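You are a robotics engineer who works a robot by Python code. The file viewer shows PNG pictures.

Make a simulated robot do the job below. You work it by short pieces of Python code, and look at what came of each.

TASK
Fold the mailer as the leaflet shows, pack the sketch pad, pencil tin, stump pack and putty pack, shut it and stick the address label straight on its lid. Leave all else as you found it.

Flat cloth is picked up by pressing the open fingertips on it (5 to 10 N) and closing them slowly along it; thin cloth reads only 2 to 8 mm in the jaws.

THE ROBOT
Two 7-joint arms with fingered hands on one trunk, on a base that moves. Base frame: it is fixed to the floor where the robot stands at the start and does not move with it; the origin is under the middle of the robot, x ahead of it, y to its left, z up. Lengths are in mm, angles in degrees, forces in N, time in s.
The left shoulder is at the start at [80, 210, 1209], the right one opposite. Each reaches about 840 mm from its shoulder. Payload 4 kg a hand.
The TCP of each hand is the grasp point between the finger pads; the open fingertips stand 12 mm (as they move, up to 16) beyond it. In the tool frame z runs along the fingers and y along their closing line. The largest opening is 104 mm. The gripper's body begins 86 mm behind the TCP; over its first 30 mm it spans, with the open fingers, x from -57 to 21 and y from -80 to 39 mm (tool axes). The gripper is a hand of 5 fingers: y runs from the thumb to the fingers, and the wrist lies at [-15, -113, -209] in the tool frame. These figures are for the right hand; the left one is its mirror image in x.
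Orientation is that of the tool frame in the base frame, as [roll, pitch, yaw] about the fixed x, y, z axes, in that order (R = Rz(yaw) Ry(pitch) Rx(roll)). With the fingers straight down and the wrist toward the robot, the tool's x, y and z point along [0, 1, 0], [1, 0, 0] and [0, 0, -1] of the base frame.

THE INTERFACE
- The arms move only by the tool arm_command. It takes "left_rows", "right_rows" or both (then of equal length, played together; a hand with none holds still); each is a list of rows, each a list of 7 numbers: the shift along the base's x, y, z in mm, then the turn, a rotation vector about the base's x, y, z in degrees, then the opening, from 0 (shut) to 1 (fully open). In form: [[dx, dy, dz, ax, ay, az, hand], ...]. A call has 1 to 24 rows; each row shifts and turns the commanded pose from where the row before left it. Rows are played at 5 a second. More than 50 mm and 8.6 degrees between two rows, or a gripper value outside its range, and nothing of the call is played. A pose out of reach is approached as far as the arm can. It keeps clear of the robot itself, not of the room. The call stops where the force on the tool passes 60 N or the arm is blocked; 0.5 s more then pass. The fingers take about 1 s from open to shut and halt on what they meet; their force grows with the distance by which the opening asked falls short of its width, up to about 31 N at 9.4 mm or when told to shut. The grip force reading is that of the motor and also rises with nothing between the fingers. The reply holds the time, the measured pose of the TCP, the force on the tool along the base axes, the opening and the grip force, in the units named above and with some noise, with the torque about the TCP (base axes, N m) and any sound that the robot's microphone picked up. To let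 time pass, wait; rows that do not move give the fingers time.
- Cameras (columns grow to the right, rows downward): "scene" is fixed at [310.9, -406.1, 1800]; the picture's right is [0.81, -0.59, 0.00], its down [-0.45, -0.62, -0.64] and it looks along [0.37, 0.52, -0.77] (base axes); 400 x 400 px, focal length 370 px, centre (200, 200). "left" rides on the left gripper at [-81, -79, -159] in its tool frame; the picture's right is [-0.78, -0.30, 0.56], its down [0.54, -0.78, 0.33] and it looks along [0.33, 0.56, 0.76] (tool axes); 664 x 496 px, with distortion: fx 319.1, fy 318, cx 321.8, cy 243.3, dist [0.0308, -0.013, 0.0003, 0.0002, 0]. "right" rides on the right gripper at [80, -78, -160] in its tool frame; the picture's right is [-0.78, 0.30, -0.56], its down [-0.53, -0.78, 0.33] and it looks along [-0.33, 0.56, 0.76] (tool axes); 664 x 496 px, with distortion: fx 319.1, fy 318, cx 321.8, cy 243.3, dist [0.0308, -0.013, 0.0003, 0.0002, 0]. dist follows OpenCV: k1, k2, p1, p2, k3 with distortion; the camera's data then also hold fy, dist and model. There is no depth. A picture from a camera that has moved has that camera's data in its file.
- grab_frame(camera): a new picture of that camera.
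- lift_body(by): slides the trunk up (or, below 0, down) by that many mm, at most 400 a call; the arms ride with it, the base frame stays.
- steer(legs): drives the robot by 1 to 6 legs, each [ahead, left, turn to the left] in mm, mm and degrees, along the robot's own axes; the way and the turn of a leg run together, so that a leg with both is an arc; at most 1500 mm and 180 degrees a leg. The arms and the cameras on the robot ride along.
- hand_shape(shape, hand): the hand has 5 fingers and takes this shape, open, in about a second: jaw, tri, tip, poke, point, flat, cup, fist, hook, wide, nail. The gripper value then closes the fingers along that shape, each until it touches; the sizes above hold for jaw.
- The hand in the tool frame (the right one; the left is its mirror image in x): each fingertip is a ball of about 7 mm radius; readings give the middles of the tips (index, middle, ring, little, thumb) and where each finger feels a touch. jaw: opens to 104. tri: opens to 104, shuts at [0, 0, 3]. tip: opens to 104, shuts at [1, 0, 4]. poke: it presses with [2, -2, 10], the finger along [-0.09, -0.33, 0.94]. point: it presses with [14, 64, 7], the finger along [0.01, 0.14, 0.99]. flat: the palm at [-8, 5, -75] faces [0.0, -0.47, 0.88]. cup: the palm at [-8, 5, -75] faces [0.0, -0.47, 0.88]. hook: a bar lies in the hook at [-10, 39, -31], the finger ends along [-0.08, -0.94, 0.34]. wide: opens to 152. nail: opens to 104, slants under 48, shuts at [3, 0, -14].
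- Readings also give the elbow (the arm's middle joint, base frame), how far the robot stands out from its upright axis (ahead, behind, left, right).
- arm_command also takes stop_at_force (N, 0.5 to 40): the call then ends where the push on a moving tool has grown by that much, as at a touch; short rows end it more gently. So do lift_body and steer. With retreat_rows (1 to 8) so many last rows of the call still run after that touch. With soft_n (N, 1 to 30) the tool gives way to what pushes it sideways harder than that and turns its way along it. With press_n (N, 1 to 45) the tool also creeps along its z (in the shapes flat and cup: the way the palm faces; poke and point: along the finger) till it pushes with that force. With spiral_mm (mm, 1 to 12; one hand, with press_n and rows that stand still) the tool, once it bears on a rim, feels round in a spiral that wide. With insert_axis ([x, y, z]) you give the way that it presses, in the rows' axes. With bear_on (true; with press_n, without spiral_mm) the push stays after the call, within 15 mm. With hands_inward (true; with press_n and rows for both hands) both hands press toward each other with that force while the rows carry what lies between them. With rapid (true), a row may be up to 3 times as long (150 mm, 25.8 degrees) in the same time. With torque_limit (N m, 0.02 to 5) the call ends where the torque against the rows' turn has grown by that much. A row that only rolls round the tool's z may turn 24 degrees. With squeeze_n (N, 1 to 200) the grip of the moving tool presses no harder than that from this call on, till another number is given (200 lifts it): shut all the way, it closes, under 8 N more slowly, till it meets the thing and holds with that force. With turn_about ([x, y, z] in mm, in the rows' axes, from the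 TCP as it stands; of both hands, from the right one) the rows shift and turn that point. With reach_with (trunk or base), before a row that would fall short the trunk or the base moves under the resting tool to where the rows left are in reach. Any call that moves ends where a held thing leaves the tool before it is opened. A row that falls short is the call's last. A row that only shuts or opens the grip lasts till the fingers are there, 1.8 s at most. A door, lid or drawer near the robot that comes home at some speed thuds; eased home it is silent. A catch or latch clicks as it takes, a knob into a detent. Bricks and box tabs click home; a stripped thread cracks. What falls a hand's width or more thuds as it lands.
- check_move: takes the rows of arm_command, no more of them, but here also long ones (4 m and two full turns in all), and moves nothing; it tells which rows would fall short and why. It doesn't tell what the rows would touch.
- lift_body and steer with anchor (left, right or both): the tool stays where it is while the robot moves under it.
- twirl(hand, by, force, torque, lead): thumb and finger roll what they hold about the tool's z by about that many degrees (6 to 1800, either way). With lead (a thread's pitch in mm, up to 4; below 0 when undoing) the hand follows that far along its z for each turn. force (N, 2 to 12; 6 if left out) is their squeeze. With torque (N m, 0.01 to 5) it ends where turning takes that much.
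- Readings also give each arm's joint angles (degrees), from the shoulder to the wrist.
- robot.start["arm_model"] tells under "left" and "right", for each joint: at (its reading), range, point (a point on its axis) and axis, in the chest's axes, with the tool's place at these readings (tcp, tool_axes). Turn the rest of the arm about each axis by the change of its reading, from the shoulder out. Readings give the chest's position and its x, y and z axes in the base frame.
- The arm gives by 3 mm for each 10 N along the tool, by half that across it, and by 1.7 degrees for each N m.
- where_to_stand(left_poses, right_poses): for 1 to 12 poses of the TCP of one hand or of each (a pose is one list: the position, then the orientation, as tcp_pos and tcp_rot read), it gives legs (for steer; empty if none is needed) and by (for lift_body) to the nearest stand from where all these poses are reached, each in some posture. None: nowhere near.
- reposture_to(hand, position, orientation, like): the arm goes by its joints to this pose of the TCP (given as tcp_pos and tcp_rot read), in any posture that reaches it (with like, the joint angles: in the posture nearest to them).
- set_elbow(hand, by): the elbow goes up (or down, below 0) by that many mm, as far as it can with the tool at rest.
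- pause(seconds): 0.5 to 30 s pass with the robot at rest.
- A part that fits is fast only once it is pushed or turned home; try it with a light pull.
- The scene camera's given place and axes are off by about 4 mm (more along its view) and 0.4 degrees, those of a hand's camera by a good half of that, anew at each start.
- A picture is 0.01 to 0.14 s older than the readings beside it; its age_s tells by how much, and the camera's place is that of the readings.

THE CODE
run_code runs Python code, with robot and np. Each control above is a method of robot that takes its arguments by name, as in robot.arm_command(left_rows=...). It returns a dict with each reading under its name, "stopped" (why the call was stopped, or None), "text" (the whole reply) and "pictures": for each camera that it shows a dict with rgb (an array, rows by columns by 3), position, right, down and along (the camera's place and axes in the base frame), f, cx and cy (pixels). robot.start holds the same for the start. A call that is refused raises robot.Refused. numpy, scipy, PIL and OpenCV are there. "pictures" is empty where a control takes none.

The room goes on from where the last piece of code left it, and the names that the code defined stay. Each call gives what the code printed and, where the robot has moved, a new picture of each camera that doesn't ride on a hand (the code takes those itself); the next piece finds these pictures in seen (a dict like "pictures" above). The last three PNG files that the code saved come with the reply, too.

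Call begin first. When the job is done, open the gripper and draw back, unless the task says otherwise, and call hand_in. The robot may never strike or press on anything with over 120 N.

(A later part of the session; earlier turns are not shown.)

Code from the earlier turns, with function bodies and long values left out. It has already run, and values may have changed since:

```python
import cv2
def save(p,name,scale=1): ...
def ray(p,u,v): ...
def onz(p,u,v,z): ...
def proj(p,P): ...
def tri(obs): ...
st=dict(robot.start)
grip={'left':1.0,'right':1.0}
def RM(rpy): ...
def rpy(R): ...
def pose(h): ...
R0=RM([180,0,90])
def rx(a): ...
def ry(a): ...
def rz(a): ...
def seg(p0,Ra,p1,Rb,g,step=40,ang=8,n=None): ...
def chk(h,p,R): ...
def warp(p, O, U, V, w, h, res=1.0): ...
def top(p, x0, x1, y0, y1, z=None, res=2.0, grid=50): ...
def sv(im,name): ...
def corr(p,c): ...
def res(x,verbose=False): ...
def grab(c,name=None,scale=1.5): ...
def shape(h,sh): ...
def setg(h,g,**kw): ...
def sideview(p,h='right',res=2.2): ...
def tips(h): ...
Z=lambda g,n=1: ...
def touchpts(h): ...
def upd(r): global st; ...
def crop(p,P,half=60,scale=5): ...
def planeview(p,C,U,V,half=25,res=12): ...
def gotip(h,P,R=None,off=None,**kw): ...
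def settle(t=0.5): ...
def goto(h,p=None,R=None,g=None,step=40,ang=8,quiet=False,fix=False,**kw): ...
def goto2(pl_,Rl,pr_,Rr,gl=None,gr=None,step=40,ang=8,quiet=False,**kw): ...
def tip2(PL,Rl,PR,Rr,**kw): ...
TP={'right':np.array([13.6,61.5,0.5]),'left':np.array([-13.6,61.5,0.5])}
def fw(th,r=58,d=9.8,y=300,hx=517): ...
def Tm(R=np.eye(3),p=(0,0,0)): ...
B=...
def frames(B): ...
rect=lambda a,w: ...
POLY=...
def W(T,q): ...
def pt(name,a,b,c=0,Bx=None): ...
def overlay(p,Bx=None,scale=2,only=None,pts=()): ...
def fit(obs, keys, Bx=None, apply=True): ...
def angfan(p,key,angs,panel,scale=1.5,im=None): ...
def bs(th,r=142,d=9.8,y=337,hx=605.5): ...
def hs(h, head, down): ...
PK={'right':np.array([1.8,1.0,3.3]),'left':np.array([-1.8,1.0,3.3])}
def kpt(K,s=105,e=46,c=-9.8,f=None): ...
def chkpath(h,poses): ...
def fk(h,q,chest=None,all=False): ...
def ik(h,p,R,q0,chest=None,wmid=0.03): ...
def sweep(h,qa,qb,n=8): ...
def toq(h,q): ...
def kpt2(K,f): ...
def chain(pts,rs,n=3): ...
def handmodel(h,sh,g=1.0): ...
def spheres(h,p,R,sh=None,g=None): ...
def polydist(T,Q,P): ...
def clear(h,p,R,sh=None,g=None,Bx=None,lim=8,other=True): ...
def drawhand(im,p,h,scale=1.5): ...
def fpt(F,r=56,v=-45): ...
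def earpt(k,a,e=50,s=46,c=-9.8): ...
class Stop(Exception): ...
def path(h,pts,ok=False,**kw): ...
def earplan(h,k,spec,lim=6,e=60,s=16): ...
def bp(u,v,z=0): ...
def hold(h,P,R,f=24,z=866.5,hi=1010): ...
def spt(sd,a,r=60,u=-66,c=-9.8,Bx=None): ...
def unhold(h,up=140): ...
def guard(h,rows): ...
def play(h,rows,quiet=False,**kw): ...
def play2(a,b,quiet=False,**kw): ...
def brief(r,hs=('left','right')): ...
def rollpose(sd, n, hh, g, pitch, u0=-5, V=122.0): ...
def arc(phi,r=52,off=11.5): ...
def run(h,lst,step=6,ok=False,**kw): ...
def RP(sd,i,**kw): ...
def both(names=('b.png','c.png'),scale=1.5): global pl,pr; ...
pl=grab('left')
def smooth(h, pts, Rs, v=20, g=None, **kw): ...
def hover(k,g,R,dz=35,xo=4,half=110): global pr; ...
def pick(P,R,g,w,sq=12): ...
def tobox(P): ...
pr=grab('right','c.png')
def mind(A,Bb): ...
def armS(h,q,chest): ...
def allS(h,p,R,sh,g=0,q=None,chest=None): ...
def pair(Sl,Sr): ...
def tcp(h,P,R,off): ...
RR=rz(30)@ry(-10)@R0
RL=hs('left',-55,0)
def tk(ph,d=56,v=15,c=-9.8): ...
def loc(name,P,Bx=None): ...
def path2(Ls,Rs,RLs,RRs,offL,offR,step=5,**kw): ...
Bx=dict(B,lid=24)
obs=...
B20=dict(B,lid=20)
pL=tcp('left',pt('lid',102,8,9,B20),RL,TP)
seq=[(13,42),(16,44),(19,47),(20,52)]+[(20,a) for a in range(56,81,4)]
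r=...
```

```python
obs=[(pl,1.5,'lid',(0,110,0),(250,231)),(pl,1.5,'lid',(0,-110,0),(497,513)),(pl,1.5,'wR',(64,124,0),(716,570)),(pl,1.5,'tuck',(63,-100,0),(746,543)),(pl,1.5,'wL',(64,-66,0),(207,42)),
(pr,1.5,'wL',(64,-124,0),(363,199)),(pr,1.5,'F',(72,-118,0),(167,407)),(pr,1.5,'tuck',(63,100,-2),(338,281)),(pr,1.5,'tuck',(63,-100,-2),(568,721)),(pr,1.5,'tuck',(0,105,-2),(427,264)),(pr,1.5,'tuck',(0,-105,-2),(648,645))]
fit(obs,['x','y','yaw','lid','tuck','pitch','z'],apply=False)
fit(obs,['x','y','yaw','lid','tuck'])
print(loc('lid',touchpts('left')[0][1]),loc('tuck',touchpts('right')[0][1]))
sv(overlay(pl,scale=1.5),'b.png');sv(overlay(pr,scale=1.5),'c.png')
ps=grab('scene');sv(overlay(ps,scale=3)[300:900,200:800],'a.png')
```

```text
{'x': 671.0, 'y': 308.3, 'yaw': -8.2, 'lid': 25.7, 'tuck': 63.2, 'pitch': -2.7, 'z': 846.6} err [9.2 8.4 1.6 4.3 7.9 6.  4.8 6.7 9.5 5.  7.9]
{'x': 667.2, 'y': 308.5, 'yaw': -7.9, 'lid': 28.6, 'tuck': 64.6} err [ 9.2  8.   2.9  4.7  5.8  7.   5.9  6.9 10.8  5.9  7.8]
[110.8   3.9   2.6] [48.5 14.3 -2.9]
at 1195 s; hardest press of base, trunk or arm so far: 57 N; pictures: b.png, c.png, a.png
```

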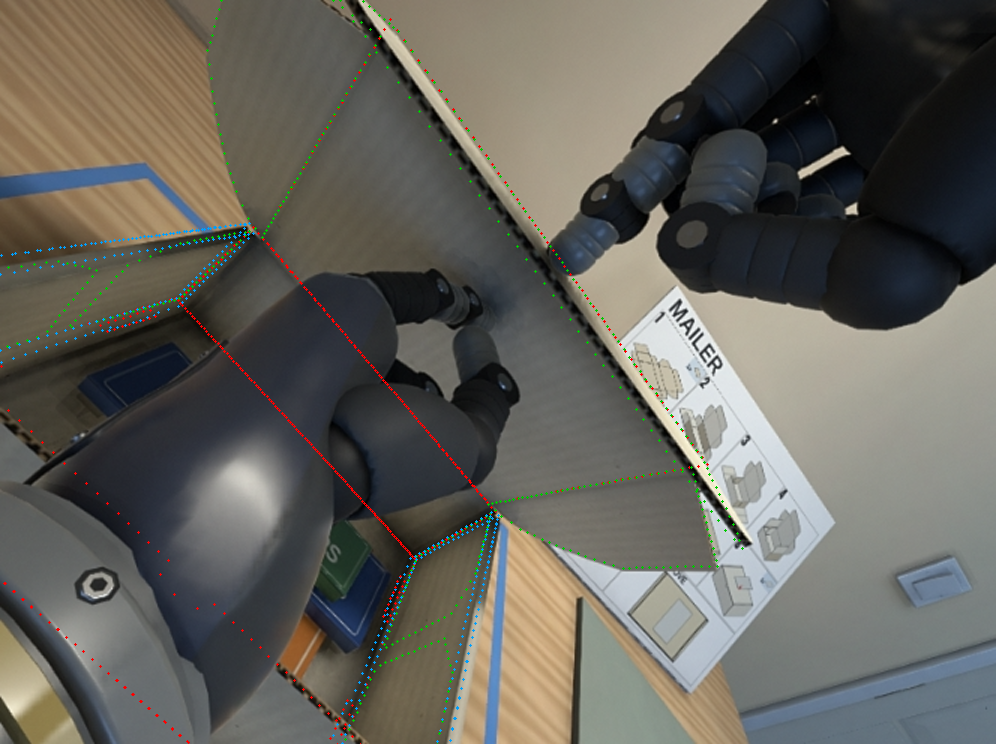

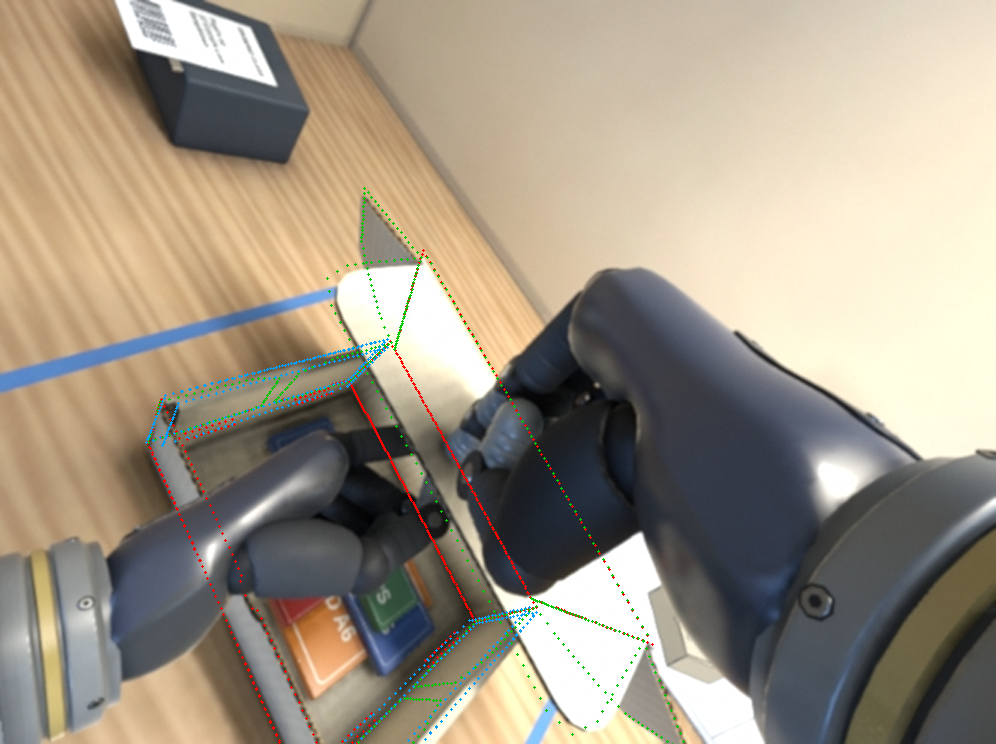

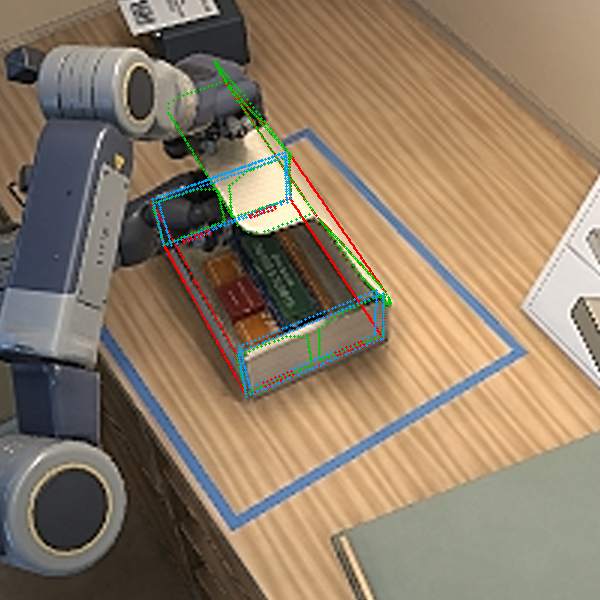

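```python
for a in(70,76,82,88,94):print(a,clear('left',*pose('left'),None,None,dict(B,tuck=a),other=False))
q=loc('tuck',pose('right')[0]+RR@PK['right']);print(q)
r=path('right',[pt('tuck',q[0]+1,q[1],q[2],dict(B,tuck=a)) for a in(68,72,76,80)],R=RR,off=PK['right'],step=5,ok=True,stop_at_force=6)
settle(0.6);print(r['stopped'],touchpts('right'),touchpts('left'),st['left_mean force'],st['right_mean force'])
B['tuck']=80;both()
```

```text
70 [('index', 'lid', 5)]
76 [('index', 'lid', 5)]
82 [('index', 'lid', 5)]
88 [('index', 'lid', 5), ('thumb', 'tuck', 7)]
94 [('index', 'lid', 5), ('index', 'tuck', 5), ('thumb', 'tuck', 0)]
[ 49.4   9.  -10.8]
R p [ 633.9  320.9 1063.9] rot [170.1  -0.1 120.4] F [-0.2  0.   3.1] w 0.0 gf 0.1
    left_touch: [[-16.3, 68.5, 5.0], -, -, -, -] / right_touch: [[4.8, 3.2, 10.0], -, -, -, -]
None [(0, [635.9, 327.6, 1054.2])] [(0, [701.1, 307.0, 1023.3])] [-1.51, 0.11, -1.69] [-0.68, -0.22, 3.54]
at 1198 s; hardest press of base, trunk or arm so far: 57 N; pictures: scene, b.png, c.png
```

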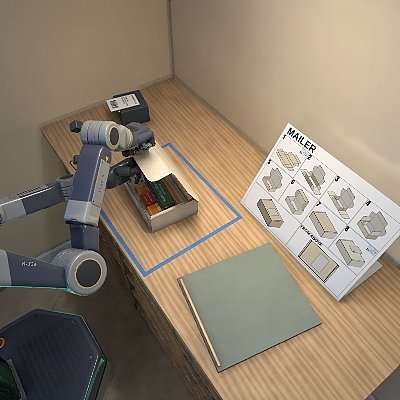

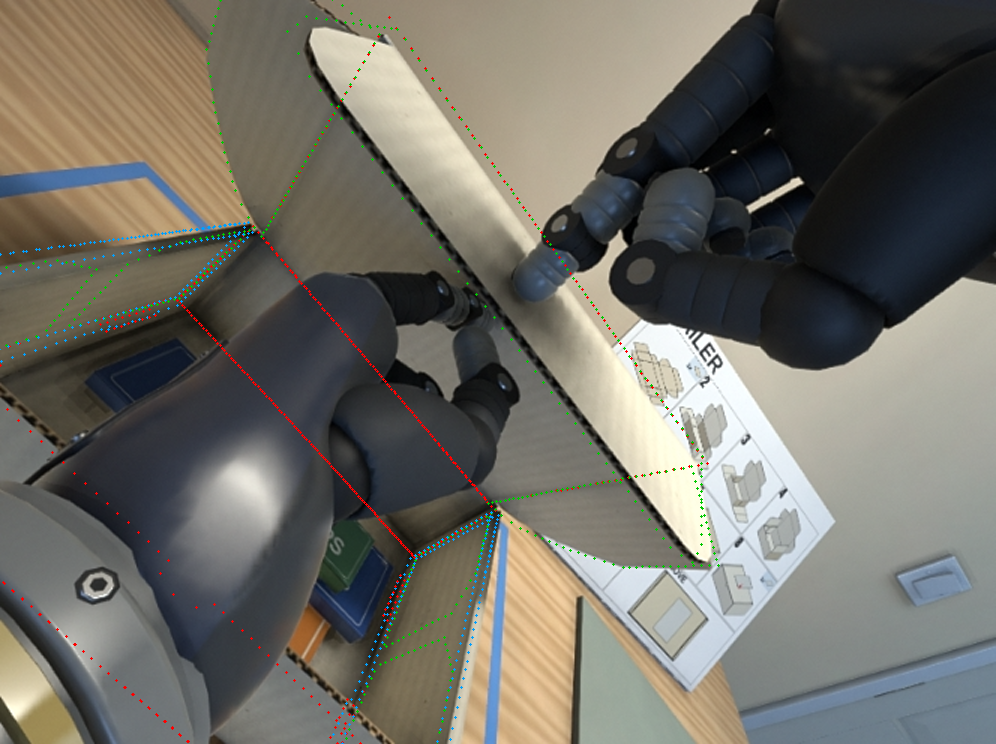

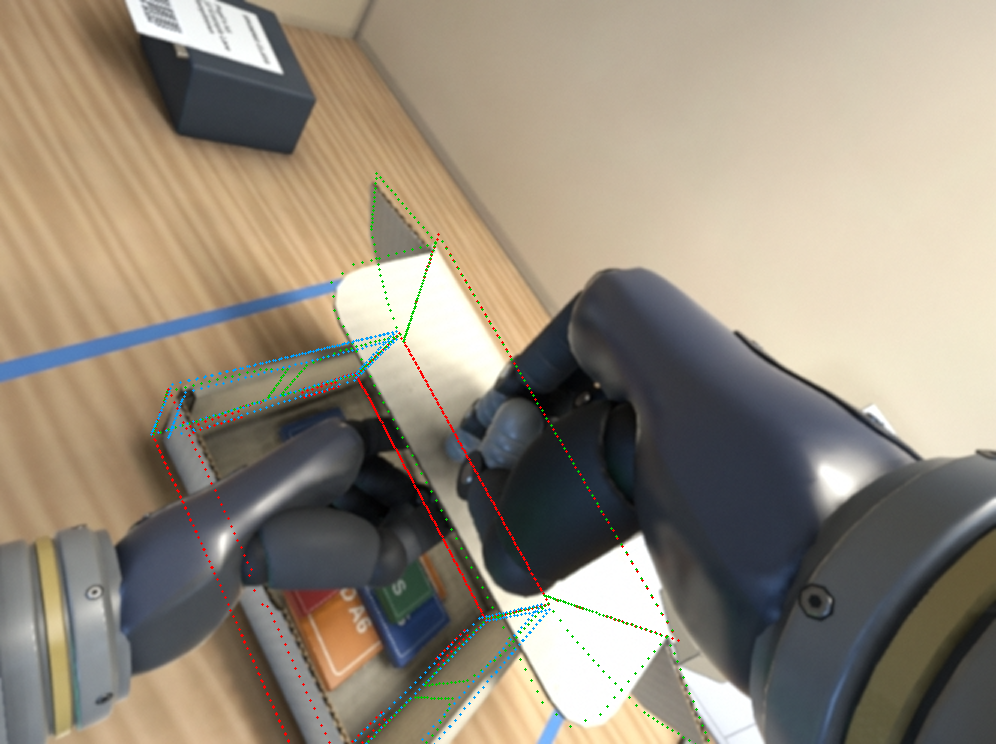

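```python
B['x']+=2;B['lid']+=1
q=loc('tuck',pose('right')[0]+RR@PK['right']);print(q)
r=path('right',[pt('tuck',q[0],q[1],q[2],dict(B,tuck=a)) for a in(83,86,89)],R=RR,off=PK['right'],step=5,ok=True,stop_at_force=4)
settle(1.0);print(r['stopped'],touchpts('right'),touchpts('left'),st['left_mean force'],st['right_mean force'])
play('right',[[0,0,6,0,0,0,grip['right']]]*8+[[-10,-15,15,0,0,0,grip['right']]]*4,quiet=True)
play('left',[[-12,4,1,0,0,0,grip['left']]]*8,quiet=True)
B['lid']=15;B['tuck']=65
both();print(pose('left')[0],pose('right')[0],st['left_joint angles'],st['left_elbow'])
```

```text
[ 49.8   9.3 -12.4]
R p [ 634.3  319.5 1056.1] rot [170.   -0.2 120. ] F [0.4 1.3 3. ] w 0.0 gf 0.1
    left_touch: [[-18.8, 68.2, 4.8], -, -, -, -] / right_touch: [[-3.1, 4.3, 9.7], -, -, -, -]
None [(0, [639.4, 319.5, 1046.5])] [(0, [701.0, 305.8, 1024.7])] [-1.68, -0.04, -0.71] [-0.76, 0.66, 3.62]
[ 549.6  305.  1014.8] [ 594.   259.7 1162. ] [68.6, -27.7, -62.2, 92.9, 86.8, -25.2, -23.4] [36.8, 377.5, 1036.2]
at 1206 s; hardest press of base, trunk or arm so far: 57 N; pictures: scene, b.png, c.png
```

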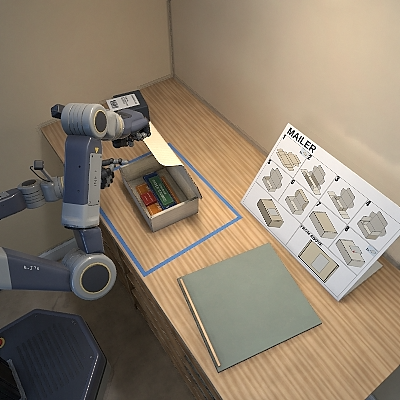

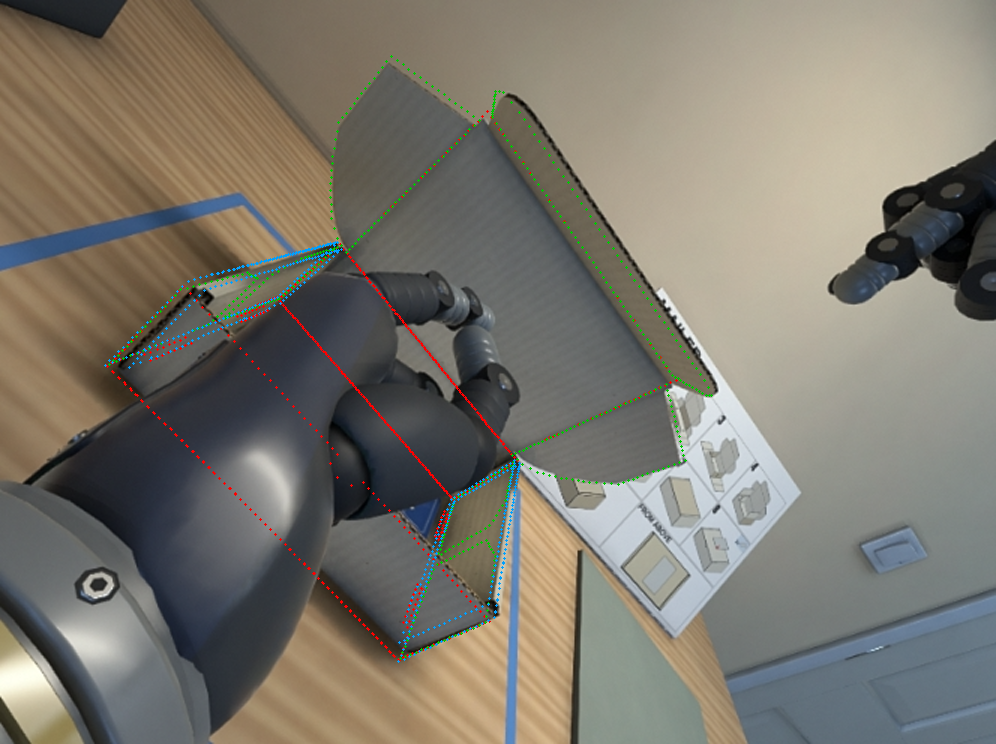

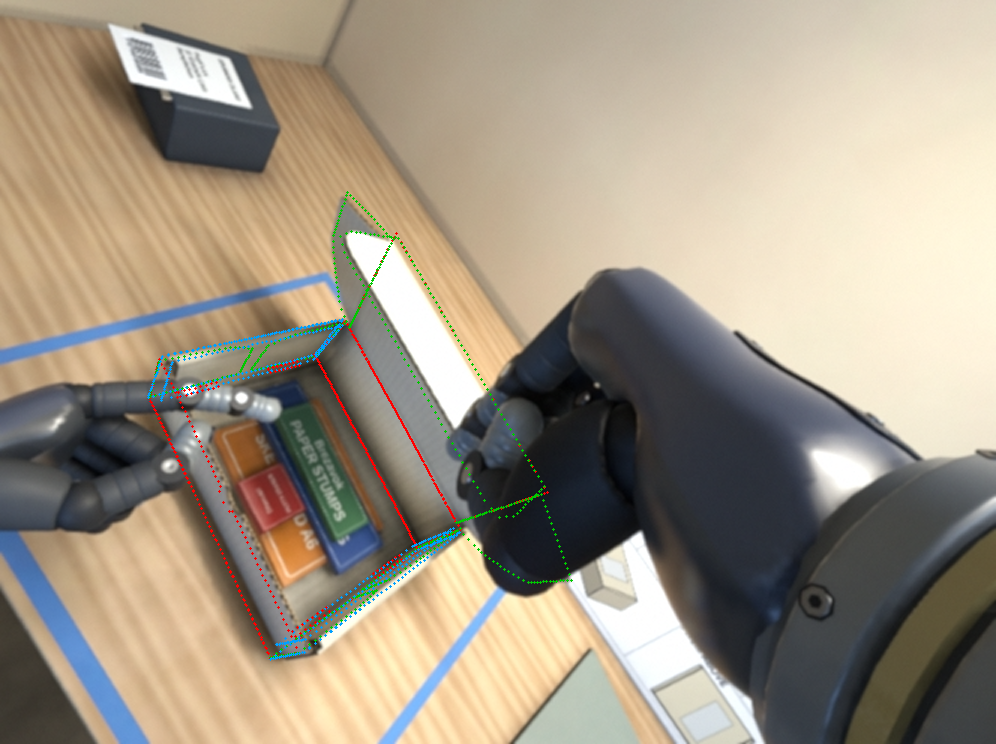

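```python
obs=[(pl,1.5,'lid',(0,110,0),(345,247)),(pl,1.5,'lid',(0,-110,0),(518,458)),(pl,1.5,'wR',(64,124,0),(681,461)),(pl,1.5,'tuck',(63,-100,0),(716,391)),(pl,1.5,'wL',(64,-124,0),(390,62)),(pl,1.5,'tuck',(63,100,0),(508,94)),
(pl,1.5,'F',(72,-118,0),(200,292)),(pl,1.5,'F',(72,118,0),(493,609)),(pl,1.5,'F',(0,118,-3),(404,656)),(pl,1.5,'F',(0,-118,-3),(116,366)),
(pr,1.5,'wL',(64,-124,0),(345,197)),(pr,1.5,'F',(72,-118,0),(170,364)),(pr,1.5,'F',(72,118,0),(314,648)),(pr,1.5,'tuck',(63,100,-2),(348,238)),(pr,1.5,'tuck',(0,105,-2),(392,240)),(pr,1.5,'F',(0,118,-3),(277,658))]
fit(obs,['x','y','yaw','lid','tuck','z'],apply=False)
fit(obs,['x','y','yaw','lid','tuck'])
ims=[]
for nm,sg in(('wL',-1),('wR',1)):
    T=frames(B)[nm];O=W(T,[-30,160*sg,0])[0];im=warp(pl,O,T[:3,0],-T[:3,1]*sg,110,190,4).copy()
    for a,b in POLY[nm]:cv2.circle(im,(int((a+30)*4),int((160-b*sg)*4)),3,(0,255,0),-1)
    ims.append(im)
sv(np.hstack(ims),'a.png')
```

```text
{'x': 676.7, 'y': 305.4, 'yaw': -7.1, 'lid': 18.3, 'tuck': 56.8, 'z': 851.4} err [4.9 5.7 0.6 2.6 0.9 1.2 2.5 2.1 1.3 2.6 0.9 1.4 0.5 2.9 4.1 2.2]
{'x': 676.3, 'y': 305.4, 'yaw': -7.1, 'lid': 18.3, 'tuck': 57.7} err [4.8 5.6 1.4 2.9 1.5 1.3 2.4 2.2 1.2 2.4 1.4 1.6 0.6 3.3 4.1 2. ]
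at 1206 s; hardest press of base, trunk or arm so far: 57 N; pictures: a.png
```

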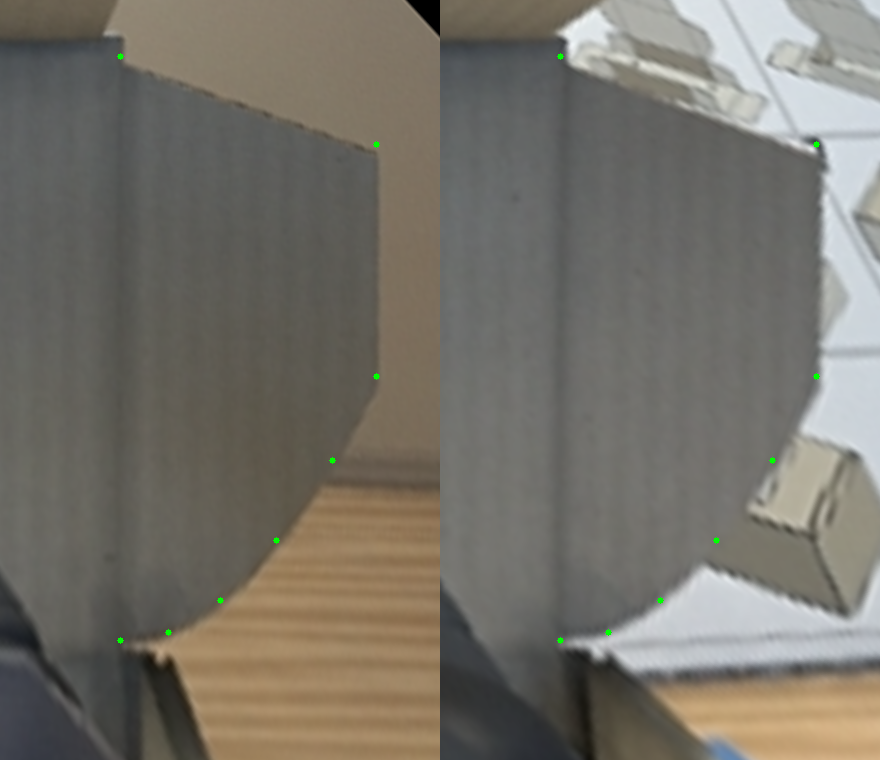

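```python
CH=[94,300,1260]
yw=B['yaw']
def wp(side,ang,e=52,s=68,c=-9.8,lid=3):
    nm='wR' if side=='right' else 'wL'
    return pt(nm,e,s if side=='right' else -s,c,dict(B,lid=lid,**{nm:ang}))
RH=rz(yw-40)@R0;PH=bp(-33,48,0);PH[2]=872
qh,e=ik('left',PH,RH,np.array([-10,40,-15,90,-10,-90,20.]),CH);print('hold',qh.round(),e)
for z in(950,920,872):print(z,clear('left',[PH[0],PH[1],z],RH,'jaw',0,other=False))
Sl=allS('left',PH,RH,'jaw',0,qh,CH)
for hd,dn in((75,25),(75,10),(60,20)):
    print(hd,dn);Rr=hs('right',hd+yw,dn)
    for ang in(0,30,60,90,105):
        Bx=dict(B,lid=3,wR=ang);pR=tcp('right',wp('right',ang),Rr,PK);q2,e=ik('right',pR,Rr,np.array([10,50,-40,80,60,-60,-30.]),CH)
        print('  ',ang,pR.round(),q2.round(),round(e,1),clear('right',pR,Rr,'poke',0,Bx,other=False),pair(Sl,allS('right',pR,Rr,'poke',0,q2,CH)))
print('lid push')
for hd,dn in((45,10),(55,10)):
    Rr=hs('right',hd+yw,dn)
    for l in(18,0,-12):
        Bx=dict(B,lid=l);pR=tcp('right',pt('lid',110,-60,7,Bx),Rr,PK);q2,e=ik('right',pR,Rr,np.array([10,50,-40,80,60,-60,-30.]),CH)
        print('  ',hd,l,pR.round(),q2.round(),round(e,1),clear('right',pR,Rr,'poke',0,Bx,other=False),pair(Sl,allS('right',pR,Rr,'poke',0,q2,CH)))
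```

```text
hold [ 12.  33. -33.  74.  35. -69. -29.] 0.0025889128168976715
950 []
920 []
872 []
75 25
   0 [746. 130. 993.] [ 27.  28. -19.  75.  58. -48.  23.] 0.0 [('index', 'wR', 0), ('thumb', 'wR', 8)] (198, 'index', 'index')
   30 [720. 135. 993.] [ 29.  23. -20.  82.  56. -49.  24.] 0.0 [('index', 'wR', 0), ('thumb', 'wR', 8)] (183, 'index', 'index')
   60 [699. 154. 993.] [ 28.  19. -20.  88.  52. -49.  27.] 0.0 [('index', 'wR', 0)] (161, 'index', 'index')
   90 [690. 180. 993.] [ 25.  16. -20.  91.  48. -47.  31.] 0.0 [('index', 'wR', 0)] (135, 'index', 'index')
   105 [691. 193. 993.] [ 22.  16. -20.  91.  46. -46.  33.] 0.0 [('index', 'wR', 0)] (122, 'index', 'index')
75 10
   0 [746. 130. 992.] [ 22.  25.  -9.  68.  80. -45.   6.] 0.0 [('index', 'wR', 0)] (198, 'index', 'index')
   30 [720. 136. 992.] [ 25.  20. -12.  75.  78. -45.   8.] 0.0 [('index', 'wR', 0)] (183, 'index', 'index')
   60 [699. 154. 992.] [ 26.  15. -15.  80.  76. -44.  10.] 0.0 [('index', 'wR', 0)] (161, 'index', 'index')
   90 [690. 180. 992.] [ 25.  13. -17.  84.  74. -40.  13.] 0.0 [('index', 'wR', 0)] (135, 'index', 'index')
   105 [691. 193. 992.] [ 23.  13. -18.  84.  73. -38.  14.] 0.0 [('index', 'wR', 0)] (122, 'index', 'index')
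60 20
   0 [746. 131. 993.] [ 15.  19.  -9.  83.  39. -34.  41.] 0.0 [('index', 'wR', 0)] (195, 'index', 'thumb')
   30 [719. 136. 993.] [ 18.  14. -12.  89.  38. -35.  42.] 0.0 [('index', 'wR', 0)] (183, 'index', 'index')
   60 [698. 154. 993.] [ 18.  10. -14.  94.  33. -34.  46.] 0.0 [('index', 'wR', 0)] (161, 'index', 'index')
   90 [690. 180. 993.] [ 14.   8. -15.  96.  26. -32.  54.] 0.0 [('index', 'wR', 0)] (135, 'index', 'index')
   105 [691. 194. 993.] [ 11.   8. -14.  96.  22. -31.  58.] 0.0 [('index', 'wR', 0)] (122, 'index', 'index')
lid push
   45 18 [ 713.  238. 1029.] [ 12.  14. -37.  92. 136.  33. -44.] 0.0 [('index', 'lid', 0), ('middle', 'lid', 5), ('middle', 'wR', 5)] (97, 'cam', 'wrist')
   45 0 [ 747.  234. 1035.] [  2.  19. -25.  86. 139.  31. -49.] 0.0 [('index', 'lid', 0), ('middle', 'lid', 4), ('middle', 'wR', 4)] (98, 'cam', 'arm')
   45 -12 [ 770.  231. 1033.] [-61.  40.  76.  81.  12. -16.  33.] 0.0 [('index', 'lid', 0), ('middle', 'lid', 3), ('middle', 'wR', 3), ('ring', 'lid', 7), ('ring', 'wR', 7)] (95, 'cam', 'arm')
   55 18 [ 714.  238. 1029.] [-23.  11.  13.  92.  -1. -21.  82.] 0.0 [('index', 'lid', -1), ('index', 'wR', 4), ('middle', 'lid', -3), ('middle', 'wR', -2)] (109, 'index', 'thumb')
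   55 0 [ 747.  234. 1035.] [-26.  18.  20.  86.   8. -22.  70.] 0.0 [('index', 'lid', 0), ('middle', 'lid', -4), ('middle', 'wR', -3), ('ring', 'lid', 3), ('ring', 'wR', 2)] (121, 'index', 'thumb')
   55 -12 [ 770.  231. 1033.] [-21.  22.  16.  81.  10. -20.  68.] 0.0 [('index', 'lid', 0), ('middle', 'lid', -5), ('middle', 'wR', -4), ('ring', 'lid', -2), ('ring', 'wR', -2), ('little', 'wR', 6)] (127, 'index', 'thumb')
at 1206 s; hardest press of base, trunk or arm so far: 57 N; pictures: none, as the robot has not moved
```

```python
Rpush=hs('right',25+yw,15)
chkpath('right',[((590,130,1130),RR),((620,160,1040),Rpush)])
chkpath('left',[((560,380,1020),RH)])
for l in(18,0,-12):
    Bx=dict(B,lid=l);pR=tcp('right',pt('lid',100,-60,7,Bx),Rpush,PK);q2,e=ik('right',pR,Rpush,np.array([10,50,-40,80,60,-60,-30.]),CH)
    print('  ',l,pR.round(),q2.round(),round(e,1),clear('right',pR,Rpush,'poke',0,Bx,other=False),pair(Sl,allS('right',pR,Rpush,'poke',0,q2,CH)))
Rp2=rz(35+yw)@ry(-50)@R0
for l in(18,0,-12):
    Bx=dict(B,lid=l);pR=tcp('right',pt('lid',90,-70,7,Bx),Rp2,PK);q2,e=ik('right',pR,Rp2,np.array([10,50,-40,80,60,-60,-30.]),CH)
    print('  ',l,pR.round(),q2.round(),round(e,1),clear('right',pR,Rp2,'poke',0,Bx,other=False),pair(Sl,allS('right',pR,Rp2,'poke',0,q2,CH)))
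smooth('right',[(590,100,1130)],[RR],v=35)
smooth('left',[(560,380,1020)],[RH],v=25)
print(st['left_joint angles'],st['left_elbow'])
```

```text
every row is in reach
right 
every row is in reach
left 
   18 [ 715.  239. 1020.] [-32.  19.   1.  84. 114.  57. -34.] 0.0 [('index', 'lid', 0)] (24, 'cam', 'arm')
   0 [ 746.  236. 1025.] [-36.  24.  10.  79. 112.  52. -36.] 0.0 [('index', 'lid', 0)] (17, 'cam', 'arm')
   -12 [ 767.  233. 1023.] [-30.  27.   4.  74. 114.  51. -34.] 0.0 [('index', 'lid', 0)] (17, 'cam', 'arm')
   18 [ 719.  226. 1012.] [ 23.  18. -32.  88.  58. -24. -47.] 0.0 [('palm', 'tuck', -12), ('index', 'lid', 0), ('index', 'tuck', -8), ('middle', 'lid', -8), ('middle', 'tuck', -10), ('ring', 'lid', -8), ('ring', 'tuck', -1), ('ring', 'wR', -6), ('little', 'lid', 3), ('little', 'wR', -8)] (100, 'cam', 'cam')
   0 [ 746.  223. 1017.] [ 21.  24. -31.  83.  61. -24. -47.] 0.0 [('palm', 'tuck', 6), ('index', 'lid', 0), ('index', 'tuck', 7), ('middle', 'lid', 2), ('middle', 'tuck', -1), ('ring', 'lid', -3), ('ring', 'tuck', 3), ('ring', 'wR', 2), ('little', 'lid', 4), ('little', 'wR', -2)] (105, 'cam', 'cam')
   -12 [ 765.  220. 1016.] [ 21.  27. -32.  78.  65. -22. -50.] 0.0 [('index', 'lid', 0), ('ring', 'lid', 6), ('little', 'wR', 8)] (110, 'cam', 'cam')
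R p [ 590.3  100.1 1131.2] rot [169.9   0.3 119.8] F [-0.6 -0.3  0.6] w 0.0 gf 0.0
L p [ 557.7  379.2 1020.5] rot [179.9   0.1  42.9] F [-0.4  0.  -0.2] w 0.1 gf 0.0
[39.1, 61.0, -74.6, 91.8, 62.0, -67.1, -2.4] [296.9, 688.4, 1148.7]
at 1218 s; hardest press of base, trunk or arm so far: 57 N; pictures: scene
```

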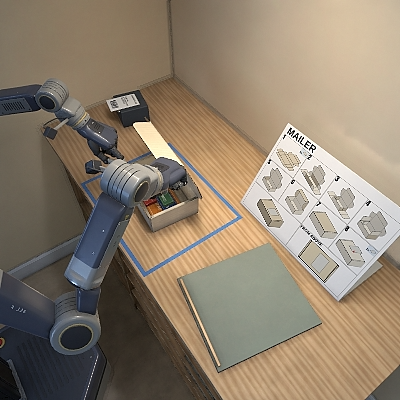

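```python
play('left',[[-20,0,15,0,0,0,0]]*3,quiet=True)
play('right',[[-20,0,0,0,0,0,grip['right']]]*3,quiet=True)
r=upd(robot.steer(legs=[[60,0,0]]));r=upd(robot.lift_body(by=-35));print(st['robot x, y, heading'],st['chest position'],pose('left')[0],pose('right')[0])
shape('left','jaw');play('left',Z(0,1),quiet=True)
for sh,off,hd,dn in(('point',TP,62,15),('poke',PK,40,15)):
  Rp2=hs('right',hd+yw,dn)
  for l in(18,0,-12):
    Bx=dict(B,lid=l);pR=tcp('right',pt('lid',100,-70,7,Bx),Rp2,off);q2,e=ik('right',pR,Rp2,np.array(st['right_joint angles']),CH)
    print('  ',sh,l,pR.round(),q2.round(),round(e,1),clear('right',pR,Rp2,sh,0,Bx,other=False),pair(Sl,allS('right',pR,Rp2,sh,0,q2,CH)))
smooth('left',[(PH[0]-25,PH[1],975)],[RH],v=25)
both()
```

```text
[87.0, 300.5, 0.0] [90.4, 300.1, 1261.5] [ 558.7  379.3 1029.1] [ 590.4  102.6 1097. ]
   point 18 [ 665.  262. 1007.] [ 14.   5. -29.  99.   5. -25.  78.] 0.0 [('index', 'lid', 0)] (95, 'index', 'middle')
   point 0 [ 696.  258. 1013.] [  4.  11. -18.  94.   9. -26.  75.] 0.0 [('index', 'lid', 0)] (100, 'index', 'middle')
   point -12 [ 717.  255. 1011.] [  0.  14. -12.  89.  13. -25.  71.] 0.0 [('index', 'lid', 0)] (102, 'index', 'thumb')
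   poke 18 [ 714.  229. 1020.] [-17.  13.  -5.  92. -46. -38. 127.] 0.0 [('index', 'lid', 0)] (89, 'cam', 'wrist')
   poke 0 [ 745.  225. 1025.] [-16.  18.  -3.  87. -43. -36. 124.] 0.0 [('index', 'lid', 0)] (87, 'cam', 'arm')
   poke -12 [ 766.  222. 1023.] [-19.  21.   2.  82. -43. -34. 122.] 0.0 [('index', 'lid', 0), ('middle', 'wR', 7)] (88, 'cam', 'arm')
L p [624.4 359.5 976.6] rot [179.9  -0.3  42.9] F [ 0.7  0.1 -0.1] w 0.2 gf 31.3
at 1232 s; hardest press of base, trunk or arm so far: 57 N; pictures: scene, b.png, c.png
```

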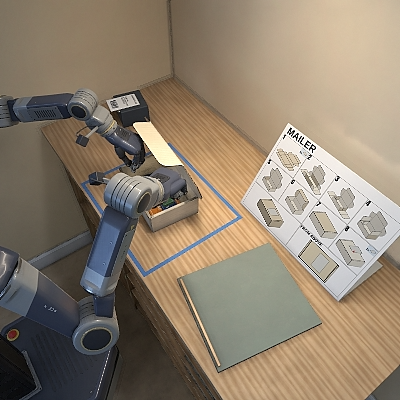

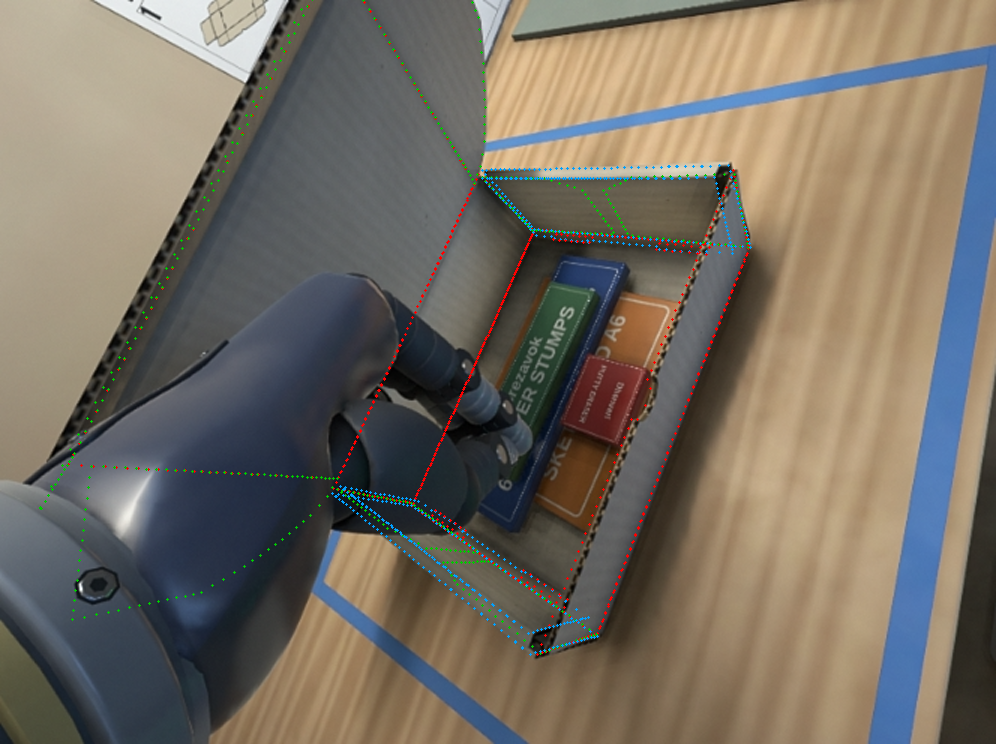

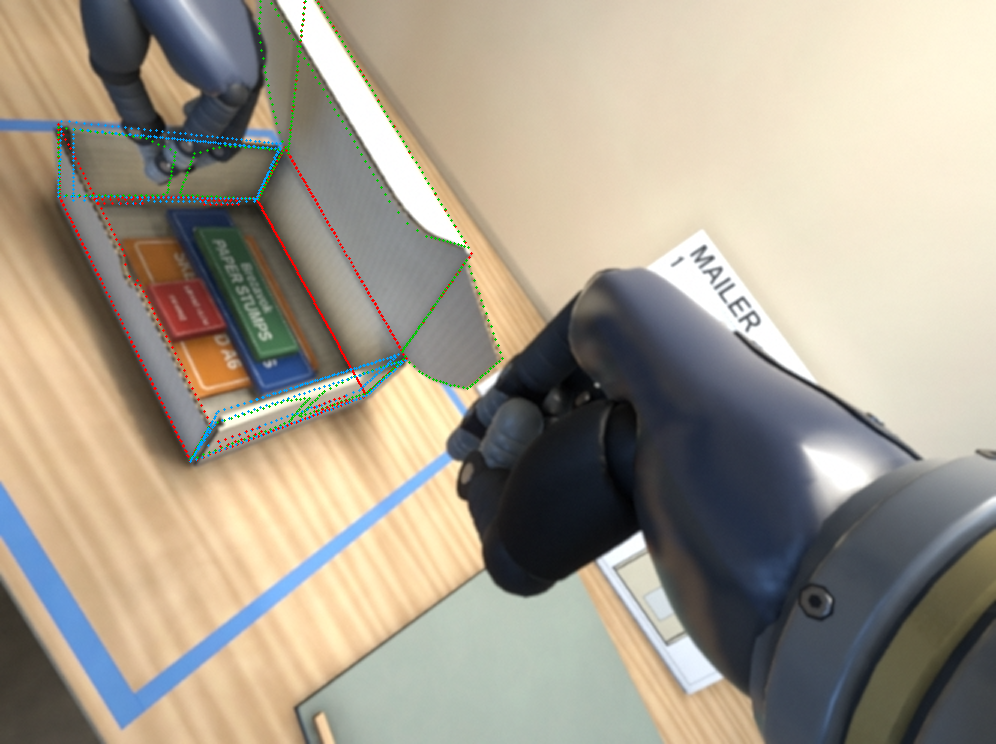

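```python
RH=rz(yw-35)@R0;PH=bp(-39,51,0);PH[2]=872
print(clear('left',PH,RH,'jaw',0,other=False,lim=14))
for t in ([-6,7,4],[11,7,4],[27,8,0],[42,10,-12],[0,-8,3]):print(tobox(PH+RH@np.array(t)))
goto('left',[PH[0],PH[1],960],RH,step=15,quiet=True)
r=goto('left',[PH[0],PH[1],876],RH,step=12,stop_at_force=3)
if not r['stopped']:
    play('left',Z(0,8),press_n=15,bear_on=True)
print(touchpts('left'))
shape('right','point')
Rp2=hs('right',62+yw,15)
pR=tcp('right',pt('lid',100,-70,45),Rp2,TP)
chkpath('right',[((590,130,1040),Rp2),(pR,Rp2)])
```

```text
[('index', 'base', 10), ('index', 'table', 13), ('middle', 'base', 9), ('middle', 'table', 12), ('ring', 'base', 13), ('thumb', 'base', 10), ('thumb', 'F', 8), ('thumb', 'table', 13)]
[-36.7  42.1  15.7]
[-27.   56.   15.7]
[-17.   68.5  19.7]
[-6.7 79.7 31.7]
[-45.6  55.6  16.7]
L p [643.8 360.2 879.4] rot [-179.9    0.1   47.8] F [-0.3  0.5  1.3] w 0.2 gf 31.0
    left_touch: [-, -, [29.0, 18.6, -2.7], -, -] / stopped in row 7 (left hand): the force on the tool changed by as much as was asked; the commanded pose now lies on the row's line, as far along as the tool got
[(2, [677.1, 369.2, 882.0])]
every row is in reach
right
at 1240 s; hardest press of base, trunk or arm so far: 57 N; pictures: scene
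```

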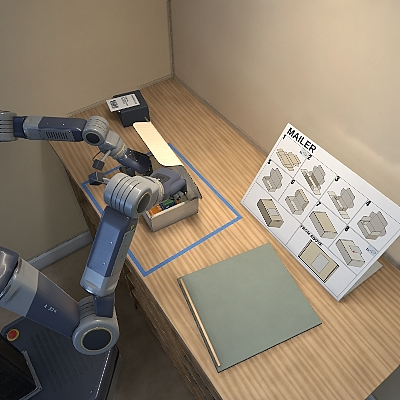

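```python
RH=rz(yw-22)@R0;PH=bp(-40,51,0);PH[2]=872
print(clear('left',PH,RH,'jaw',0,other=False,lim=9))
for t in ([-6,7,4],[11,7,4],[27,8,0],[29,18.6,-2.7],[42,10,-12],[0,-8,3]):print(tobox(PH+RH@np.array(t)))
goto('left',[PH[0],PH[1],892],RH,step=6,ang=4,quiet=True)
r=goto('left',[PH[0],PH[1],875],RH,step=4,stop_at_force=3)
print(touchpts('left'))
both()
```

```text
[('middle', 'base', 9), ('thumb', 'F', 5)]
[-35.8  42.8  15.7]
[-29.4  58.6  15.7]
[-22.5  73.   19.7]
[-11.9  70.9  22.4]
[-15.   86.2  31.7]
[-47.4  54.   16.7]
L p [643.8 360.5 875.7] rot [-179.9   -0.1   61. ] F [ 0.5  0.6 -0.9] w 0.2 gf 30.9
None
at 1244 s; hardest press of base, trunk or arm so far: 57 N; pictures: scene, b.png, c.png
```

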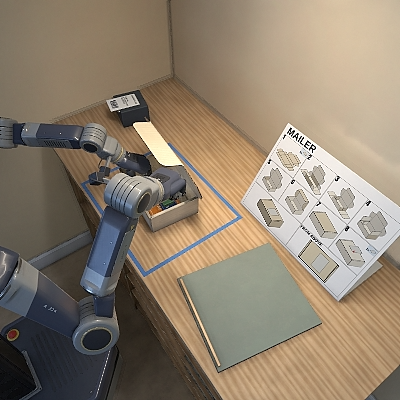

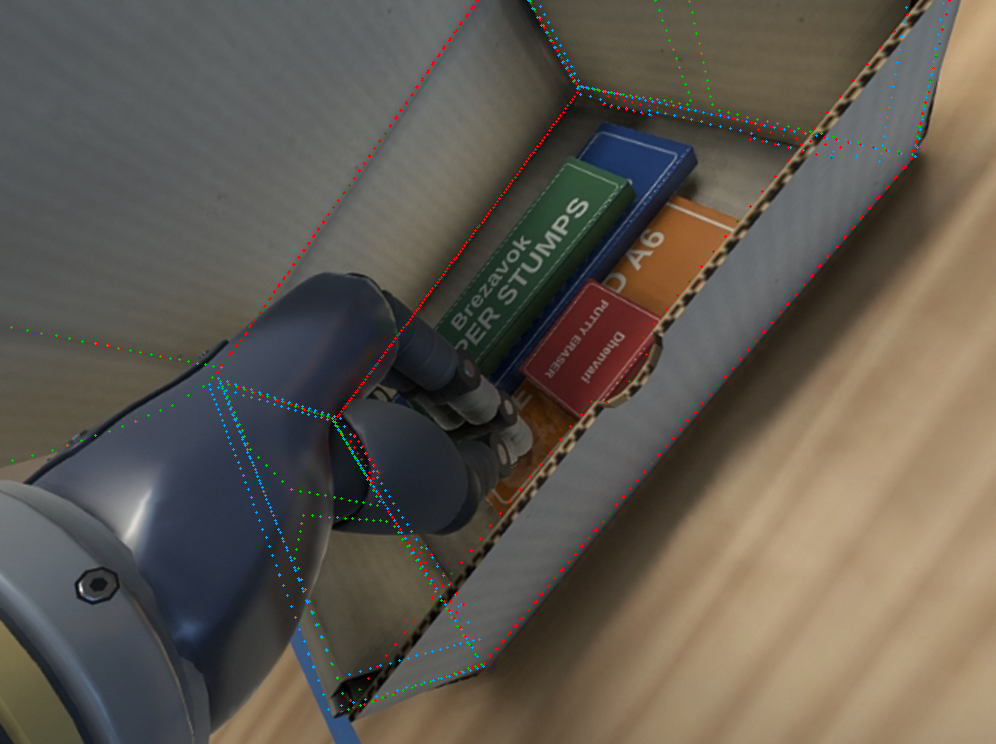

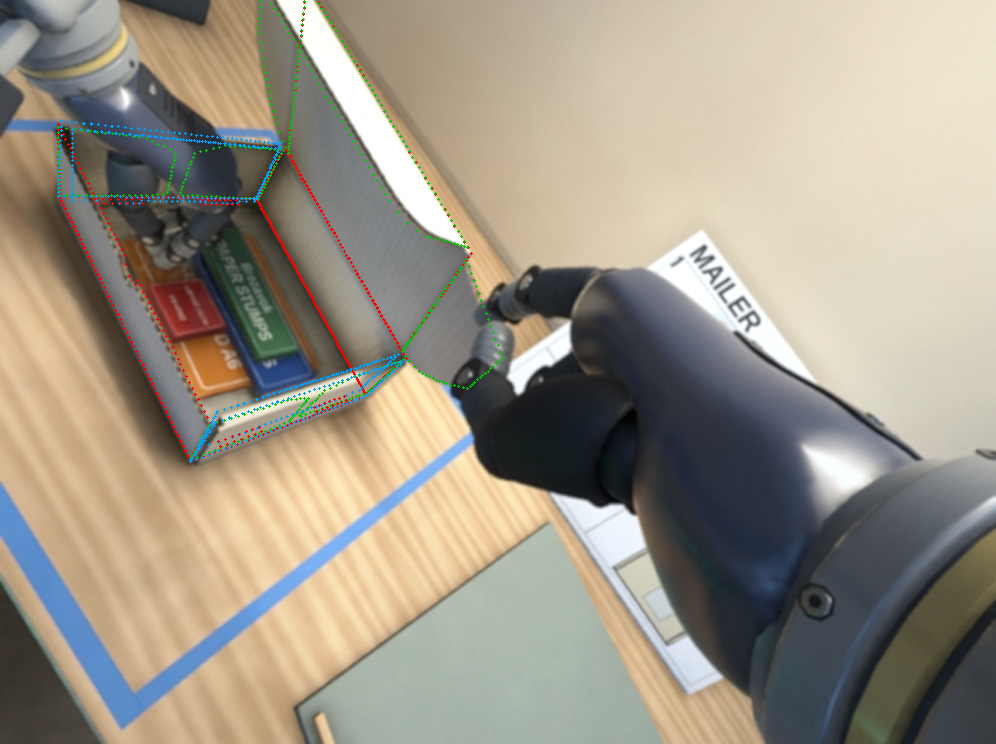

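```python
play('left',Z(0,8),press_n=16,bear_on=True);print(touchpts('left'))
pR=tcp('right',pt('lid',100,-70,45),Rp2,TP)
for p_,R_ in(((590,130,1040),Rp2),(pR,Rp2)):print(clear('right',p_,R_))
smooth('right',[(590,130,1040),pR],[Rp2,Rp2],v=25)
r=path('right',[pt('lid',100,-70,7,dict(B,lid=l)) for l in(22,18,12,6,0,-6,-11,-14)],R=Rp2,step=5,ok=True,stop_at_force=6)
settle(0.8);print(touchpts('right'),st['left_mean force'],st['right_mean force'])
path('right',[pt('lid',100,-90,45,dict(B,lid=5))],R=Rp2,step=10,quiet=True)
B['lid']=1;both();print(st['right_joint angles'])
```

```text
L p [645.6 360.8 873.3] rot [179.1   0.   60.7] F [-0.7  1.9 16.3] w 0.2 gf 30.9
    left_mean force: [-0.24, 0.79, 13.21] / left_still pressing with: 16 / left_touch: [-, -, [28.7, 12.0, 1.5], -, -] / right_mean force: [0.02, 0.04, 0.04]
[(2, [670.1, 379.9, 872.0])]
[]
[]
R p [629.  265.5 996.3] rot [-179.1  -74.8   54.2] F [ 0.5  0.5 -0.2] w 96.0 gf 0.1
    left_still pressing with: 16 / left_touch: [-, -, [28.5, 11.8, 1.7], -, -]
R p [ 720.3  257.3 1011. ] rot [178.5 -74.8  56.3] F [-0.4 -0.6  0.6] w 96.1 gf 0.2
    left_still pressing with: 16 / left_touch: [-, -, [28.5, 12.9, 1.0], -, -] / right_touch: [[10.8, 68.5, 5.6], -, -, -, -]
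[(0, [780.3, 225.0, 1019.4])] [-0.94, 0.19, 16.7] [-0.81, -0.45, 0.43]
[42.9, 2.3, -54.8, 102.0, 12.1, -25.5, 70.8]
at 1265 s; hardest press of base, trunk or arm so far: 57 N; pictures: scene, b.png, c.png
```

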